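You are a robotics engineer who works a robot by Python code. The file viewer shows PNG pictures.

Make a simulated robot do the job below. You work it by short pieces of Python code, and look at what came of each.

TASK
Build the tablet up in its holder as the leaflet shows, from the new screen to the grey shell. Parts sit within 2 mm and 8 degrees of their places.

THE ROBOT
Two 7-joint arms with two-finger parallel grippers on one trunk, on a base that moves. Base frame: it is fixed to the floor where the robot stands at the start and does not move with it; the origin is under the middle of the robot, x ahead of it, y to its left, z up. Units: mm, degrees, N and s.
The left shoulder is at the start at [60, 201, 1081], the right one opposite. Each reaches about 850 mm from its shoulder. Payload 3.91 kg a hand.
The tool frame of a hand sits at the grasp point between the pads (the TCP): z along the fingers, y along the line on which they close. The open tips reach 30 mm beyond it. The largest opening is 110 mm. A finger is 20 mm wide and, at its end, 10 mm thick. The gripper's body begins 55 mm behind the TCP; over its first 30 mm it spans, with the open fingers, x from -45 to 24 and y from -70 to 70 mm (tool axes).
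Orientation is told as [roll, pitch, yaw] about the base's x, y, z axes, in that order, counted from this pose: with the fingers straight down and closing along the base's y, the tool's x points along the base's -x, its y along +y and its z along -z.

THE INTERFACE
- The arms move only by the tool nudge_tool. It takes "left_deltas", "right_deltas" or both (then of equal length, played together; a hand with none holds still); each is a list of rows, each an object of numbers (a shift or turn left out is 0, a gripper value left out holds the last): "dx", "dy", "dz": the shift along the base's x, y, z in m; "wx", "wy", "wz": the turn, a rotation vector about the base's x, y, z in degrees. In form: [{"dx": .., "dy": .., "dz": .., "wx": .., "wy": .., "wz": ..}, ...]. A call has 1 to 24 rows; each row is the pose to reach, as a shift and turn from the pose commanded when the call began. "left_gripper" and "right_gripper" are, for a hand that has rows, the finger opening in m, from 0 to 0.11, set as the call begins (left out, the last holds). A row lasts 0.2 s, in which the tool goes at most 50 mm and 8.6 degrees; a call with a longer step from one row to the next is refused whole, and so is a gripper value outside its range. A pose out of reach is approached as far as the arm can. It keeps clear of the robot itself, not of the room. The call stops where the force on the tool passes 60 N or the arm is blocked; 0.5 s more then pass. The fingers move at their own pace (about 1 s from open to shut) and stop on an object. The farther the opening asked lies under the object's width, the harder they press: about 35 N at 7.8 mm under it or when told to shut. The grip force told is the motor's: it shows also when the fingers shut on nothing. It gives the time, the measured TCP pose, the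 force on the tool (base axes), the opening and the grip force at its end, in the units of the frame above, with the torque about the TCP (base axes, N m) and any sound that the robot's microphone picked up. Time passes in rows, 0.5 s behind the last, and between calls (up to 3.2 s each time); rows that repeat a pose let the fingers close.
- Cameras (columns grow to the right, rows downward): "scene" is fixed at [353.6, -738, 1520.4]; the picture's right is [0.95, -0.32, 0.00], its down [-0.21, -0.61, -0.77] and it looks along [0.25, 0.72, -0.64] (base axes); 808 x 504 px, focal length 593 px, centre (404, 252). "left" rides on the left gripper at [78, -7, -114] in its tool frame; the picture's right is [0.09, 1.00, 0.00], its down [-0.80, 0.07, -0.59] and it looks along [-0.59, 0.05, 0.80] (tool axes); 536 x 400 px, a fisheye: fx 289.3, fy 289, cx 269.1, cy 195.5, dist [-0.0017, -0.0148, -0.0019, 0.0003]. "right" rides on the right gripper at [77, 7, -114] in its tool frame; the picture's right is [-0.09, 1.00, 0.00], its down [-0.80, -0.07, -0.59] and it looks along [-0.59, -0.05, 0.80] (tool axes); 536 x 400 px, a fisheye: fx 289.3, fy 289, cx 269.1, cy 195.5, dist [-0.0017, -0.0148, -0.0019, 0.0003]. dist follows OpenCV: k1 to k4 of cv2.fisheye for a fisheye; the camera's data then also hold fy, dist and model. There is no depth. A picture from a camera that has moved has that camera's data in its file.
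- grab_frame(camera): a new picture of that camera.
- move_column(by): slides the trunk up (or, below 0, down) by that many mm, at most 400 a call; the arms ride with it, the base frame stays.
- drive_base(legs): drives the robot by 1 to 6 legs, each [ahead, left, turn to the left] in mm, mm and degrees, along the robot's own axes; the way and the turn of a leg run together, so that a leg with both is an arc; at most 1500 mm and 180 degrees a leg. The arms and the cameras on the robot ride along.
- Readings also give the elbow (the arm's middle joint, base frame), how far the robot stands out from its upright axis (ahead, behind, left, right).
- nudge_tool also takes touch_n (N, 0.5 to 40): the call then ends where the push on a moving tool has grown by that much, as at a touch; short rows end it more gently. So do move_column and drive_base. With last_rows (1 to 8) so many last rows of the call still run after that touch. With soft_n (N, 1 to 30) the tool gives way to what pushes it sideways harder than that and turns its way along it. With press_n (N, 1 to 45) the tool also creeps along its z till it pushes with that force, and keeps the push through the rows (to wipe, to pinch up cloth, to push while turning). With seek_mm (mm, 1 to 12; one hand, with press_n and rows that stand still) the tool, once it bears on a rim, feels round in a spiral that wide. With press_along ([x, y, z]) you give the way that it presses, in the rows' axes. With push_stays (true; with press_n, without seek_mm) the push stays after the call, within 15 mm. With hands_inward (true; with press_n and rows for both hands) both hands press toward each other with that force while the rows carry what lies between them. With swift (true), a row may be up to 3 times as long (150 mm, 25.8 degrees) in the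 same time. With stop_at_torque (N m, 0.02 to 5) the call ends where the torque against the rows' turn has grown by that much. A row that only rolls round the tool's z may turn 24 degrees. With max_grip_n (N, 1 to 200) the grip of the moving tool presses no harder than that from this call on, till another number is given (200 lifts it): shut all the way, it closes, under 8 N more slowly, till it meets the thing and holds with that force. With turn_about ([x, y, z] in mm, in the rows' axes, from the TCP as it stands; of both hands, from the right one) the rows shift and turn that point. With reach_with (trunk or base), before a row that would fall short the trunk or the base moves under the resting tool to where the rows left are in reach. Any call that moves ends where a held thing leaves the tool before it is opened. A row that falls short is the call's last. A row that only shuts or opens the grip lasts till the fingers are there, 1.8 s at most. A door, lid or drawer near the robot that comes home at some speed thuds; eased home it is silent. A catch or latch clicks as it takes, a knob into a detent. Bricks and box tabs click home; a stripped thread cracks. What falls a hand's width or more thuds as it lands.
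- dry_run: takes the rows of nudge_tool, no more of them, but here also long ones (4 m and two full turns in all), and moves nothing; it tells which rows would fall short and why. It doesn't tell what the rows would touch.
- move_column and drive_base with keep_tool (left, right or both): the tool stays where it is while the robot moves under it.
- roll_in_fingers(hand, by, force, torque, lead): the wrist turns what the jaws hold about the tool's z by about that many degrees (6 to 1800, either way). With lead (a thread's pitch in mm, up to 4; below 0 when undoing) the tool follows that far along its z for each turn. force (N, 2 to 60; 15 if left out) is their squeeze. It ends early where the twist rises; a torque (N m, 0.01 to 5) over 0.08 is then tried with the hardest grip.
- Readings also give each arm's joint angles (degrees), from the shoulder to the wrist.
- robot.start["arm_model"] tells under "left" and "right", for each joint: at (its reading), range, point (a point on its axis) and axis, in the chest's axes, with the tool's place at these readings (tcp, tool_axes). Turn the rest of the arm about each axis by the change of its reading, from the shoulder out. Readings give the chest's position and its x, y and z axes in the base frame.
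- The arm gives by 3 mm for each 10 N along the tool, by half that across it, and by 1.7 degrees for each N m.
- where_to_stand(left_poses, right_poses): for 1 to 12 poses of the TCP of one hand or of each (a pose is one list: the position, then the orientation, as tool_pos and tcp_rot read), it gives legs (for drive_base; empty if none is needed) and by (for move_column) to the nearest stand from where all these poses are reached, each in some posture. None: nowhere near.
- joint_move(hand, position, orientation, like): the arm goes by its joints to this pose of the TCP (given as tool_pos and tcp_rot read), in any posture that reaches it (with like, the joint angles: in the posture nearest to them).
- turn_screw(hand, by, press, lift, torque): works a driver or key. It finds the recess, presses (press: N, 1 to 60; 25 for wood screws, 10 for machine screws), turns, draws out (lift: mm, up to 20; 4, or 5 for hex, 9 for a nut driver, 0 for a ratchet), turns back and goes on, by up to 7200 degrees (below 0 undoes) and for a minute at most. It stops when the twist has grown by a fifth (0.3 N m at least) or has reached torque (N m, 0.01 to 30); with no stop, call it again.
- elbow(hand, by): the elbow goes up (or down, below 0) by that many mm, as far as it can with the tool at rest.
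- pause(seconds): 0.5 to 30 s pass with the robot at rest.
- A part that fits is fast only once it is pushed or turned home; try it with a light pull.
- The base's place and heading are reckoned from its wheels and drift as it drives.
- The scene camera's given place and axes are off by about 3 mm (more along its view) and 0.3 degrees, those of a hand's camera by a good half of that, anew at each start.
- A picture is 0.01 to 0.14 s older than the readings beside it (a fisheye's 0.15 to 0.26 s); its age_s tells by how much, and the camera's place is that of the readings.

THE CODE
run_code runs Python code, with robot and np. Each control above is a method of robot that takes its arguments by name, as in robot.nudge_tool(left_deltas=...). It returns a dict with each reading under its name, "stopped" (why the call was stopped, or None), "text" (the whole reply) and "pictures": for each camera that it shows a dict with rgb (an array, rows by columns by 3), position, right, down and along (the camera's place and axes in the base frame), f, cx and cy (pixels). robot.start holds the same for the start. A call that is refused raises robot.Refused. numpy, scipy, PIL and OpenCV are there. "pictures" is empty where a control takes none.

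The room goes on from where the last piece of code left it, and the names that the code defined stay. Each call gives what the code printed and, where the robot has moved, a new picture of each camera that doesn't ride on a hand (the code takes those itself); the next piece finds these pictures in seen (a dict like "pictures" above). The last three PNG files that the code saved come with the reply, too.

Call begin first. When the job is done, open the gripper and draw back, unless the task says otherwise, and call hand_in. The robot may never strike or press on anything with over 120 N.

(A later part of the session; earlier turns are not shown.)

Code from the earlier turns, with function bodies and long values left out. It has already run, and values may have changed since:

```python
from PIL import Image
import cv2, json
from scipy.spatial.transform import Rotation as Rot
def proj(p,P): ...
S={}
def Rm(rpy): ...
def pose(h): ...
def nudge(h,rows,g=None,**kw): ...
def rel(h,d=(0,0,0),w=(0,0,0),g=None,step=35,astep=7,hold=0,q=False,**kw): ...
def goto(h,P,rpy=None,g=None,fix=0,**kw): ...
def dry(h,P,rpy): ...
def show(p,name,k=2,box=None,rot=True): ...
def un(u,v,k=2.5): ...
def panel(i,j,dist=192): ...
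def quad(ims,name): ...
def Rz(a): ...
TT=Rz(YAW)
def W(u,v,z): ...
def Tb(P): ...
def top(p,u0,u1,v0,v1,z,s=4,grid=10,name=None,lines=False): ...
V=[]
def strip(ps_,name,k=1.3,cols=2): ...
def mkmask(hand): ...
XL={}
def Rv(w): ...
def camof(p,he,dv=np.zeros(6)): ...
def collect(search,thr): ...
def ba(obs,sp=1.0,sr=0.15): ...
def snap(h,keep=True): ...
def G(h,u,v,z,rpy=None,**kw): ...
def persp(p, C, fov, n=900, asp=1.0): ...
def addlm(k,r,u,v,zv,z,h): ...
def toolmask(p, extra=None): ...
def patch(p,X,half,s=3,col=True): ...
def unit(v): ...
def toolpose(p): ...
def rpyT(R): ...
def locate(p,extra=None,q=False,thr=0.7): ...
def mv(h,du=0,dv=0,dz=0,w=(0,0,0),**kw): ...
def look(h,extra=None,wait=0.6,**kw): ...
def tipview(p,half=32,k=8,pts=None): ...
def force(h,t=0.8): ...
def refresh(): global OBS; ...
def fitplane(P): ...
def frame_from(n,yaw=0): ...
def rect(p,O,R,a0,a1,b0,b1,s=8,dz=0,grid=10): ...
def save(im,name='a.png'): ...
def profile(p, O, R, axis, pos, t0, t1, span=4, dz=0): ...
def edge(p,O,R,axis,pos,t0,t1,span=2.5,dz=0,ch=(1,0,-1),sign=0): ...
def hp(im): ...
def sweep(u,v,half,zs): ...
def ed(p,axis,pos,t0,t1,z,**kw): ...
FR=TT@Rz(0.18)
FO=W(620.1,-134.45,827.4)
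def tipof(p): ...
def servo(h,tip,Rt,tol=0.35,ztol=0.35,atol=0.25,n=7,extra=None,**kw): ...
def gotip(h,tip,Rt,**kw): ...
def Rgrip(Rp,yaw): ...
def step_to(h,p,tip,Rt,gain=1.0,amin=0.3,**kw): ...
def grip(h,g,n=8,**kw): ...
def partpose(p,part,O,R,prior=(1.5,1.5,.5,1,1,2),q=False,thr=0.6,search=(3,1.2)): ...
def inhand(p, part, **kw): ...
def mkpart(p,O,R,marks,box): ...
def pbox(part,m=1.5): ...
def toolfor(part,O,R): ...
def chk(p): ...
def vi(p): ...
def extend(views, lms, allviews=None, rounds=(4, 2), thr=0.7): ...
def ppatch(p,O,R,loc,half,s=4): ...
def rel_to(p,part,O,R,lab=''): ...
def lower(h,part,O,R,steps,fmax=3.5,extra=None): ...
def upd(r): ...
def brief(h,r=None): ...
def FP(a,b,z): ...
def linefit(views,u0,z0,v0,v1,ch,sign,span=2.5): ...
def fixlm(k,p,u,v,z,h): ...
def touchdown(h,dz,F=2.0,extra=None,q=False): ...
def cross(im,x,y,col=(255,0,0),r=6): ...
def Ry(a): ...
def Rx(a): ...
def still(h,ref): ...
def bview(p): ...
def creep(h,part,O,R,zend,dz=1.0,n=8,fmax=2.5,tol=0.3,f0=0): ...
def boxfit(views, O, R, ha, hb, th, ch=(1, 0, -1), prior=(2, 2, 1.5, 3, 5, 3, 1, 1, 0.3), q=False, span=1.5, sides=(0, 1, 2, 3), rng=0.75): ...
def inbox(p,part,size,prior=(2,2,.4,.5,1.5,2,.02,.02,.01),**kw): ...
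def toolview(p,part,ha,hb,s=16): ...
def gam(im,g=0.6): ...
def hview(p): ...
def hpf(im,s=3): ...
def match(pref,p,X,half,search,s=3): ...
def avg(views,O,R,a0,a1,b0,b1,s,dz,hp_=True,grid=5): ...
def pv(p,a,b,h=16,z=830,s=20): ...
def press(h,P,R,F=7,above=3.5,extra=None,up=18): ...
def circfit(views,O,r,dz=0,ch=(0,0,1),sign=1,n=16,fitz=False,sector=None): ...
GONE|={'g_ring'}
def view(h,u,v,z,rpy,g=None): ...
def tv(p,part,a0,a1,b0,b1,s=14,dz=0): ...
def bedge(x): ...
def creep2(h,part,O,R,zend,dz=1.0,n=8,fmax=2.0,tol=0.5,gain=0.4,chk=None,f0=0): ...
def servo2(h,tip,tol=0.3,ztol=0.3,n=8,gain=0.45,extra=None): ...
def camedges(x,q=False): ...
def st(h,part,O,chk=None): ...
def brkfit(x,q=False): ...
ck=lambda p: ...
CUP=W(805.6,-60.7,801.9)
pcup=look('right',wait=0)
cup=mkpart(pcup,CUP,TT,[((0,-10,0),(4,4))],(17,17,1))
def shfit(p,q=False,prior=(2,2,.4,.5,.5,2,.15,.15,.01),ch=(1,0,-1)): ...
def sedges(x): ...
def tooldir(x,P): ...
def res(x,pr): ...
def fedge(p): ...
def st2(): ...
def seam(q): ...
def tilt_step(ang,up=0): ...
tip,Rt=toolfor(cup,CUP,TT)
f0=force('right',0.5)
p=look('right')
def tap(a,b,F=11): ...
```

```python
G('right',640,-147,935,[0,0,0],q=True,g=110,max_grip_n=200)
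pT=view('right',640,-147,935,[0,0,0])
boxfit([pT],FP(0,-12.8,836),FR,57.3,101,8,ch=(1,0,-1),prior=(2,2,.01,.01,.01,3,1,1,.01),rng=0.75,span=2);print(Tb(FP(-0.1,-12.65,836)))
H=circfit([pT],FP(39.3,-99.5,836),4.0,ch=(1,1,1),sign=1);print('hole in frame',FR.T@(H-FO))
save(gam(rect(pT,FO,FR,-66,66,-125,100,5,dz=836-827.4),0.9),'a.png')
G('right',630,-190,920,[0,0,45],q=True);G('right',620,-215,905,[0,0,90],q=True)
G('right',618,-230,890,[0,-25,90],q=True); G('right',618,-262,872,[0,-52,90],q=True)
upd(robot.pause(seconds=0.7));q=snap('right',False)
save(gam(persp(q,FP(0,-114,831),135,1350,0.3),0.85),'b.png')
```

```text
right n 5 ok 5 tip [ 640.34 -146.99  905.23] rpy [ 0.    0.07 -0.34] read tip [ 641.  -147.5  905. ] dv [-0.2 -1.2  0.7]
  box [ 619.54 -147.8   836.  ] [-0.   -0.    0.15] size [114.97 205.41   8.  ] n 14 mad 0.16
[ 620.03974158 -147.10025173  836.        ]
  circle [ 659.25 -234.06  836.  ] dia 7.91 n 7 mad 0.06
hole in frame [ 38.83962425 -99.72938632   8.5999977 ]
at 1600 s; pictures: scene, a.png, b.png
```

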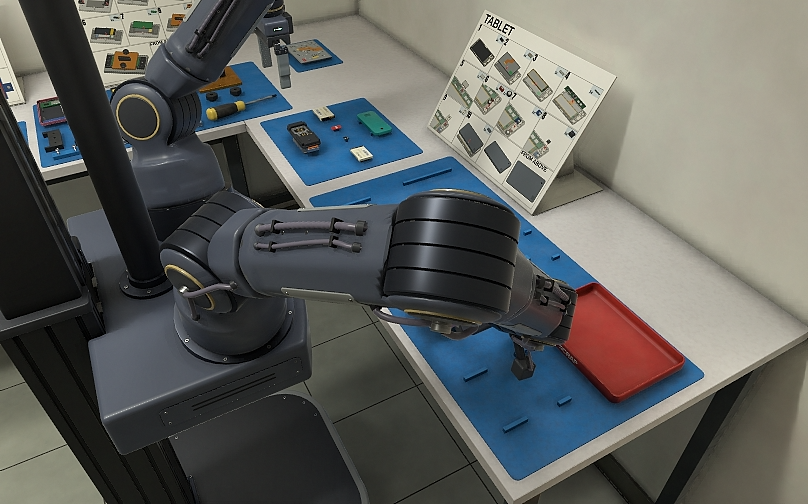

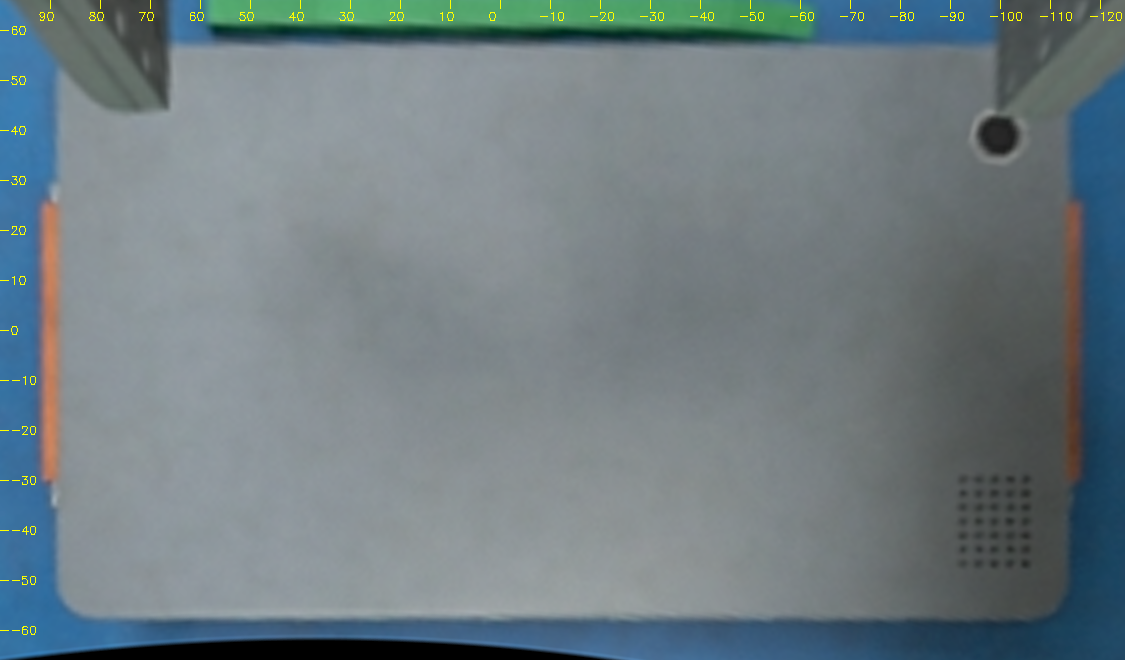

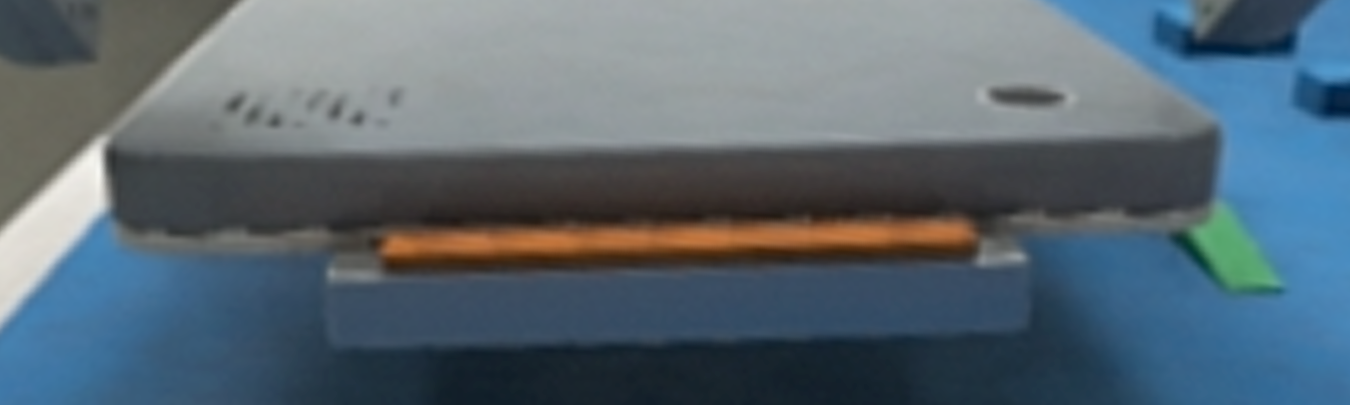

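```python
G('right',618,-245,895,[0,-25,90],q=True);G('right',600,-280,950,[0,0,80],q=True)
G('right',560,-350,1020,[0,0,30],q=True,g=110)
allp=[('V%d'%i,x) for i,x in enumerate(V)]
for k,x in list(globals().items()):
    if isinstance(x,dict) and 'rgb' in x and 'position' in x and not any(x is y for _,y in allp): allp.append((k,x))
    elif isinstance(x,list) and k not in('V','allp') and x and all(isinstance(y,dict) and 'rgb' in y for y in x):
        for j,y in enumerate(x):
            if not any(y is z for _,z in allp): allp.append(('%s[%d]'%(k,j),y))
tl=[]
for k,x in allp:
    if x.get('hand') is None: continue
    C=FP(0,0,828);d=C-x['position']
    uv=proj(x,C)
    if np.linalg.norm(d)>330 or not(0<uv[0]<536 and 0<uv[1]<215): continue
    im=rect(x,FO,FR,-60,60,-118,92,1.0,grid=0).copy();cv2.putText(im,k,(2,12),0,0.45,(255,0,0),1);tl.append(im)
print(len(allp),len(tl))
while len(tl)%7: tl.append(tl[0]*0)
save(np.vstack([np.hstack(tl[i:i+7]) for i in range(0,len(tl),7)]),'a.png')
```

```text
164 74
at 1605 s; pictures: scene, a.png
```

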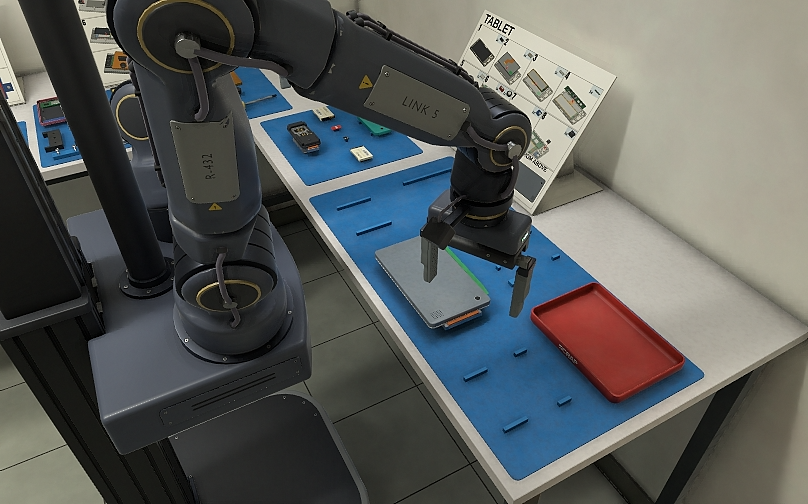

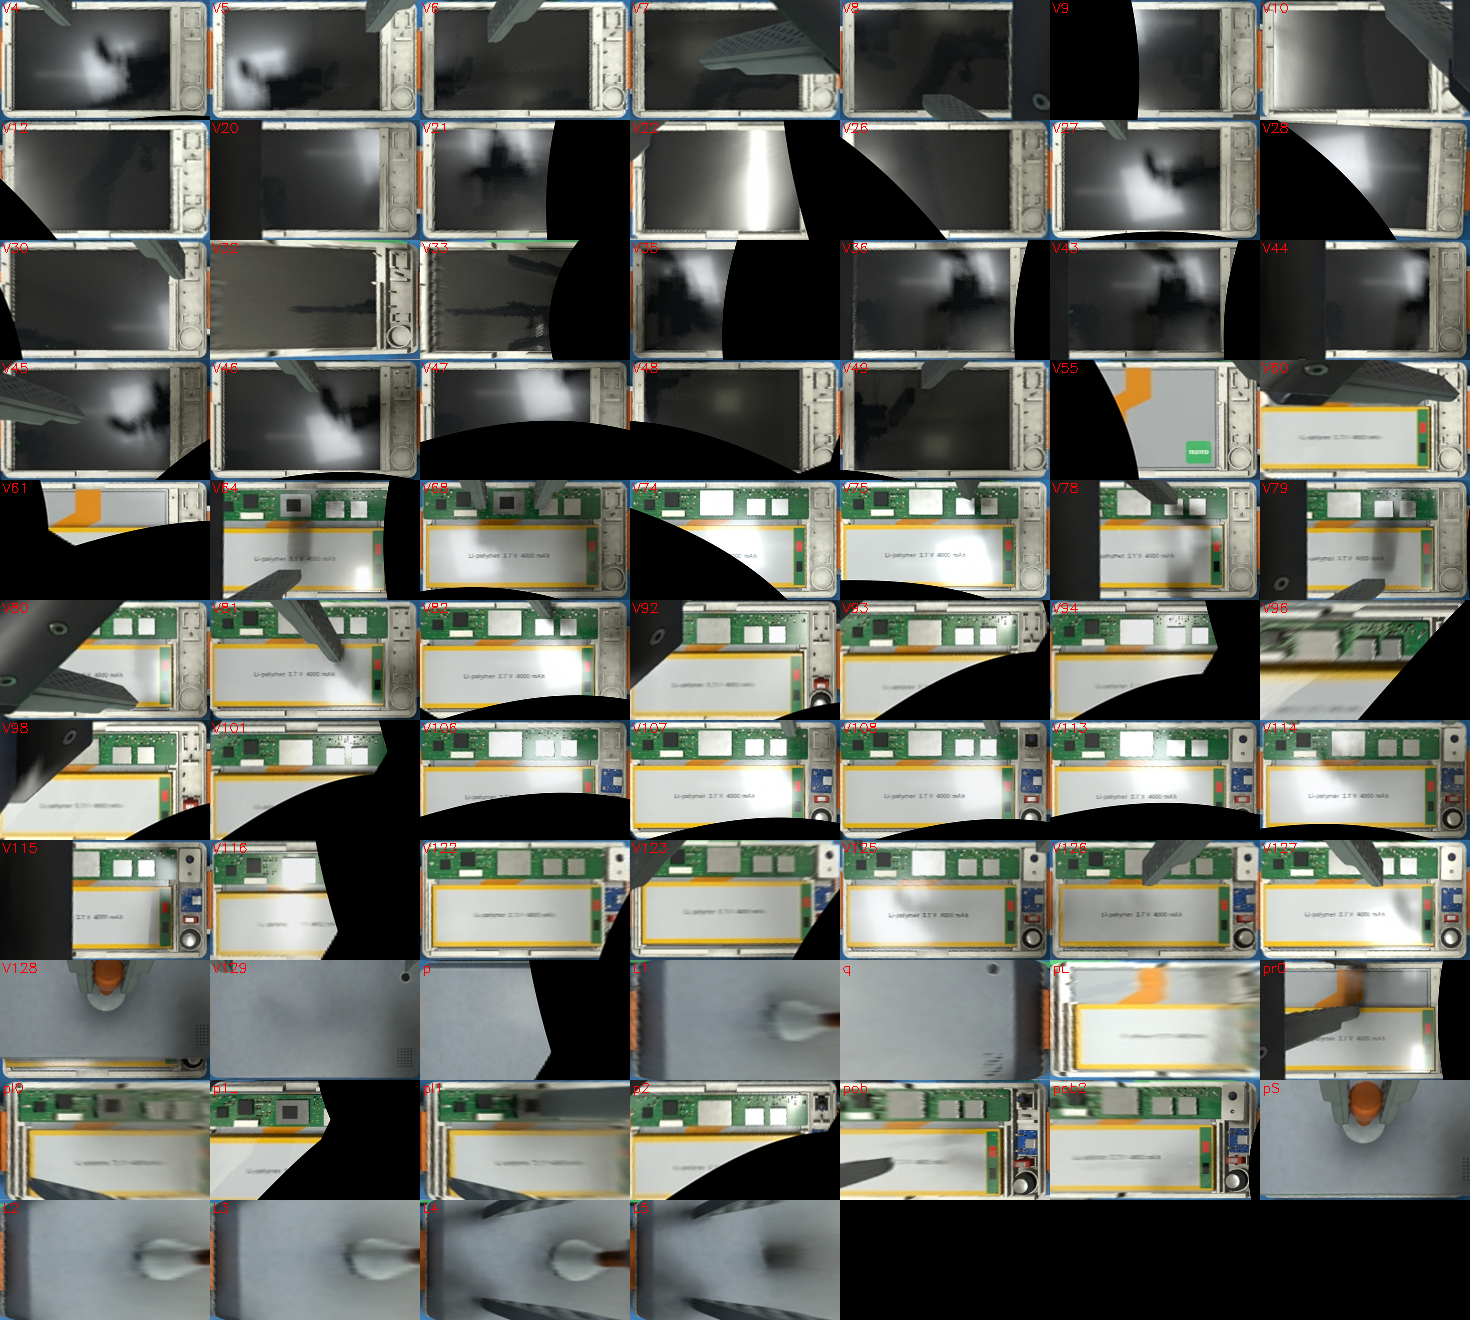

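```python
import io,contextlib
def quiet(f,*a,**k):
    with contextlib.redirect_stdout(io.StringIO()): return f(*a,**k)
for i in (60,64,68,75,81,82,107,109,114,115,125,126,127):
    x=dict(V[i]);x['mask']=toolmask(x)
    try:
        Ob_,Rb_,a_,b_,_=quiet(boxfit,[x],FP(-17.4,0,834.45),FR,30,81.5,0.3,ch=(1,0,-1),prior=(2,2,.01,.01,.01,3,.3,.3,.01),rng=0.75,span=1.5)
        Of_,Rf_,a2,b2,_=quiet(boxfit,[x],FP(0,-12.7,828),FR,57.7,101.5,0.5,ch=(1,0,0),prior=(2,2,.01,.01,.01,3,.3,.3,.01),rng=0.75,span=2)
        print(i,x['hand'],'bat',(FR.T@(Ob_-FO))[:2].round(2),round(Rot.from_matrix(FR.T@Rb_).as_euler('xyz',degrees=True)[2],2),np.round([2*a_,2*b_],1),' frame',(FR.T@(Of_-FO))[:2].round(2),round(Rot.from_matrix(FR.T@Rf_).as_euler('xyz',degrees=True)[2],2))
    except Exception as ex: print(i,ex)
ims=[gam(rect(V[i],FO,FR,-58,58,-92,-62,8,dz=830.5-827.4,grid=5),0.8) for i in (55,61,68,81,127)]
save(np.hstack(ims),'a.png')
```

```text
60 right bat [-16.44  -2.03] 0.09 [ 60.  163.1]  frame [ -0.1  -13.12] 0.19
64 right bat [-17.74  -0.  ] 0.42 [ 59.8 163. ]  frame [  0.11 -12.7 ] 0.19
68 right bat [-17.49  -0.22] 0.07 [ 59.3 164.7]  frame [ -0.23 -12.84] 0.09
75 left bat [-17.76  -0.43] 0.17 [ 59.6 164.4]  frame [ -0.2  -12.75] 0.09
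81 right bat [-17.9   -0.51] 0.02 [ 59.3 164.3]  frame [ -0.13 -11.54] 0.12
82 right bat [-17.86  -0.59] 0.3 [ 60.  164.3]  frame [ -0.31 -13.01] 0.08
107 right bat [-17.65  -0.48] 0.3 [ 60.  164.6]  frame [ -0.43 -12.12] 0.01
109 right bat [-16.98  -1.78] 0.21 [ 59.4 163.1]  frame [  0.21 -13.03] 0.0
114 right bat [-17.28  -0.43] 0.08 [ 59.4 164.9]  frame [ -0.47 -12.64] 0.14
115 right bat [-17.17  -1.6 ] 0.07 [ 59.6 163.1]  frame [ -0.19 -13.05] 0.03
125 right bat [-17.34  -0.35] 0.09 [ 59.7 165.1]  frame [ -0.34 -12.51] 0.05
126 right bat [-17.57  -0.88] 0.08 [ 59.3 166.5]  frame [ -0.49 -13.04] -0.11
127 right bat [-17.55  -0.41] 0.02 [ 59.7 164.9]  frame [ -0.36 -11.77] 0.04
at 1605 s; pictures: a.png
```

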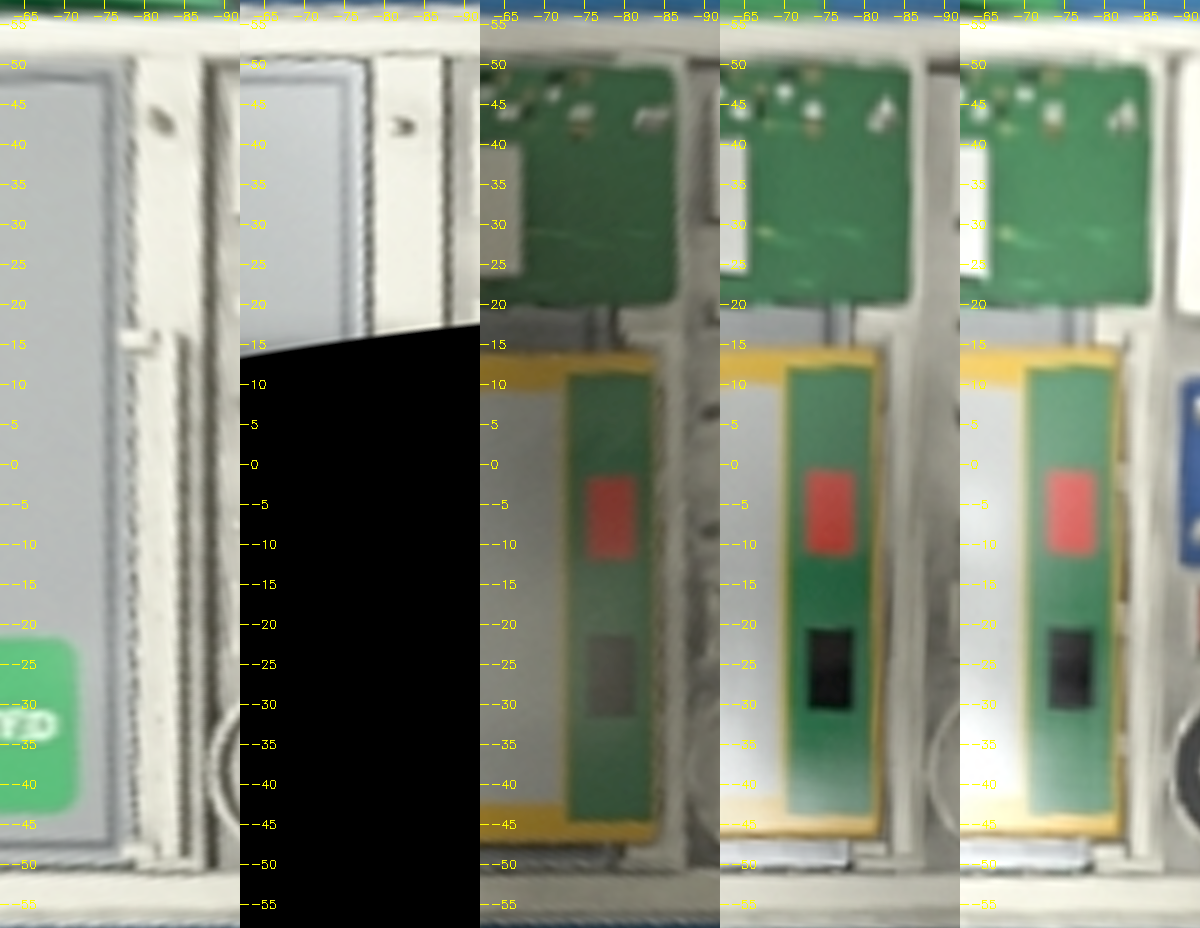

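```python
import linecache
fn=press.__code__.co_filename;print(fn,mkpart.__code__.co_filename,touchdown.__code__.co_filename,lower.__code__.co_filename,upd.__code__.co_filename,creep.__code__.co_filename)
import re
pat=re.sub(r'\d+','%d',fn)
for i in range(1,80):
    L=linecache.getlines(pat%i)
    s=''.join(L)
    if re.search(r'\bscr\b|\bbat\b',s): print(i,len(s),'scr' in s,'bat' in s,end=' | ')
```

```text
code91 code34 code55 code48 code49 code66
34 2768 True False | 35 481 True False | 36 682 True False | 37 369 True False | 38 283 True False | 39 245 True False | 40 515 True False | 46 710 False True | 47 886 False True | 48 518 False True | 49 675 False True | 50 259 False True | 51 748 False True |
at 1605 s; pictures: none, as the robot has not moved
```

```python
r=upd(robot.pause(seconds=2))
for h in('left','right'): print(h,Tb(np.array(S[h+'_tool_pos'])).round(0),S[h+'_opening'],S[h+'_wrist_force'])
sc=robot.grab_frame(camera='scene')['pictures']['scene']
Image.fromarray(sc['rgb']).crop((290,140,720,500)).resize((1290,1080),Image.LANCZOS).save('a.png')
```

```text
left [ 559.  400. 1023.] 109.9 [-0.8, -0.7, -0.8]
right [ 558. -349. 1022.] 109.7 [-0.1, -0.2, 0.3]
at 1607 s; pictures: scene, a.png
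```

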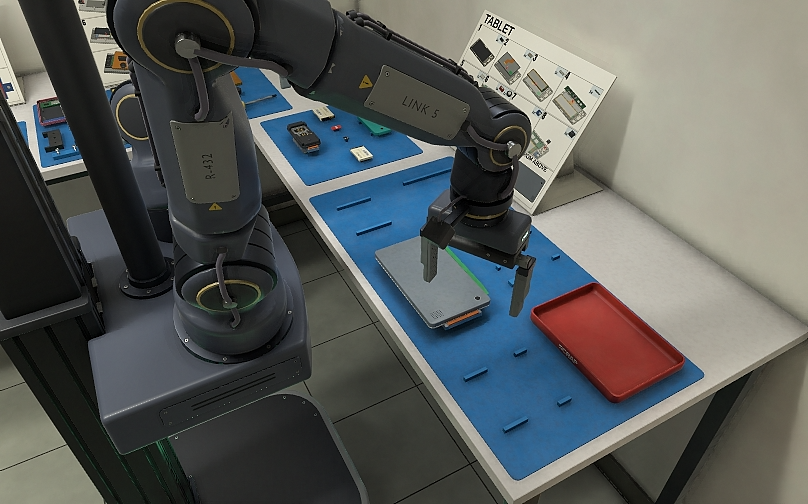

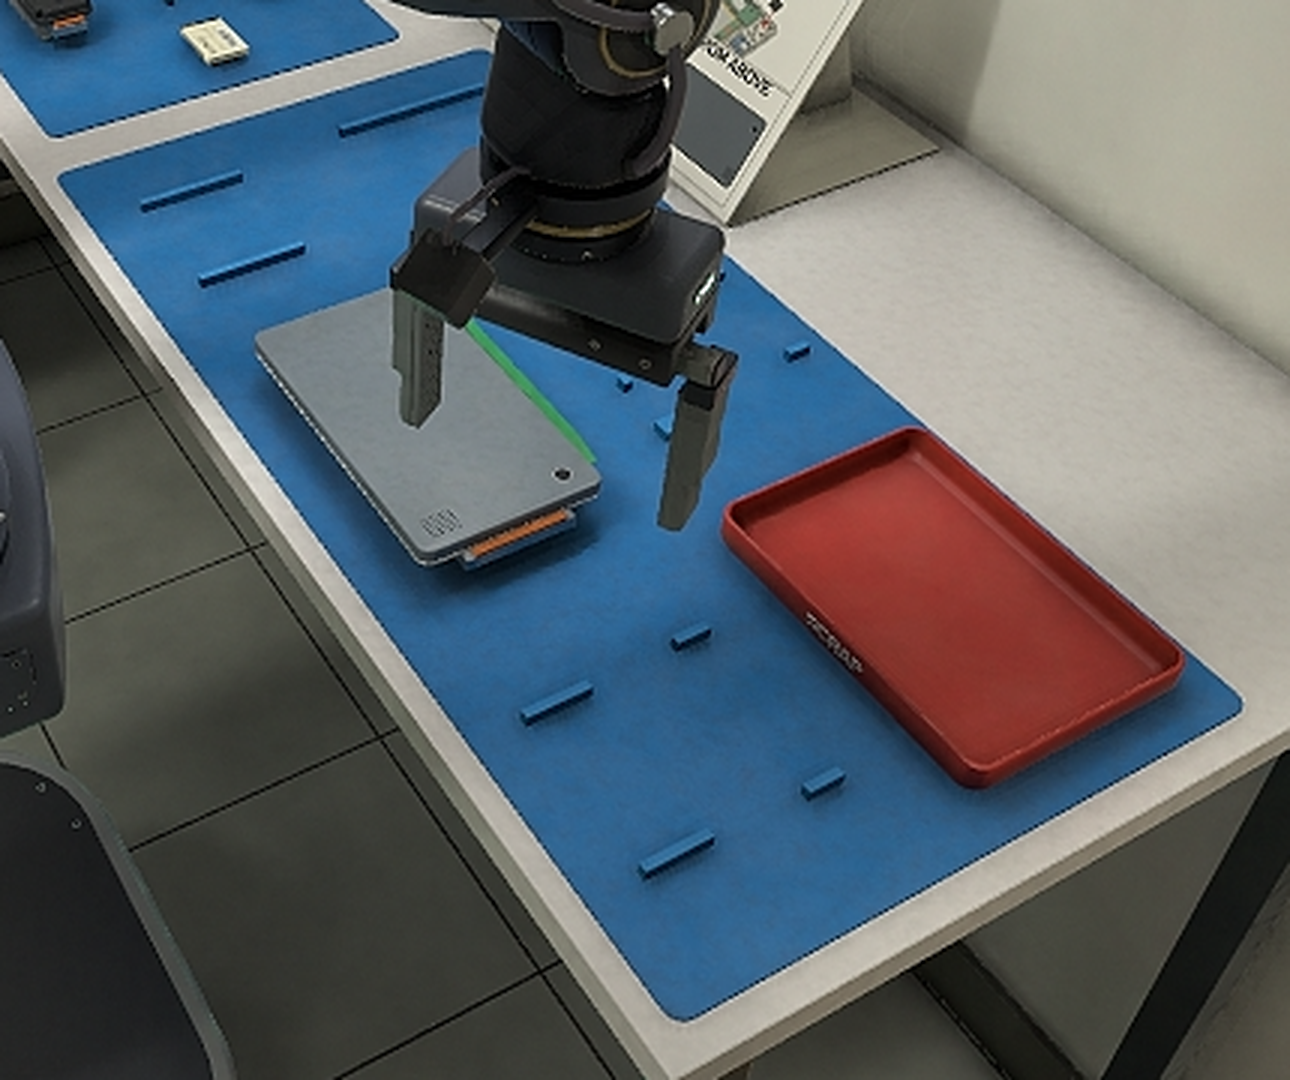

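Request:
hand_in()

```text
Handed in.
```

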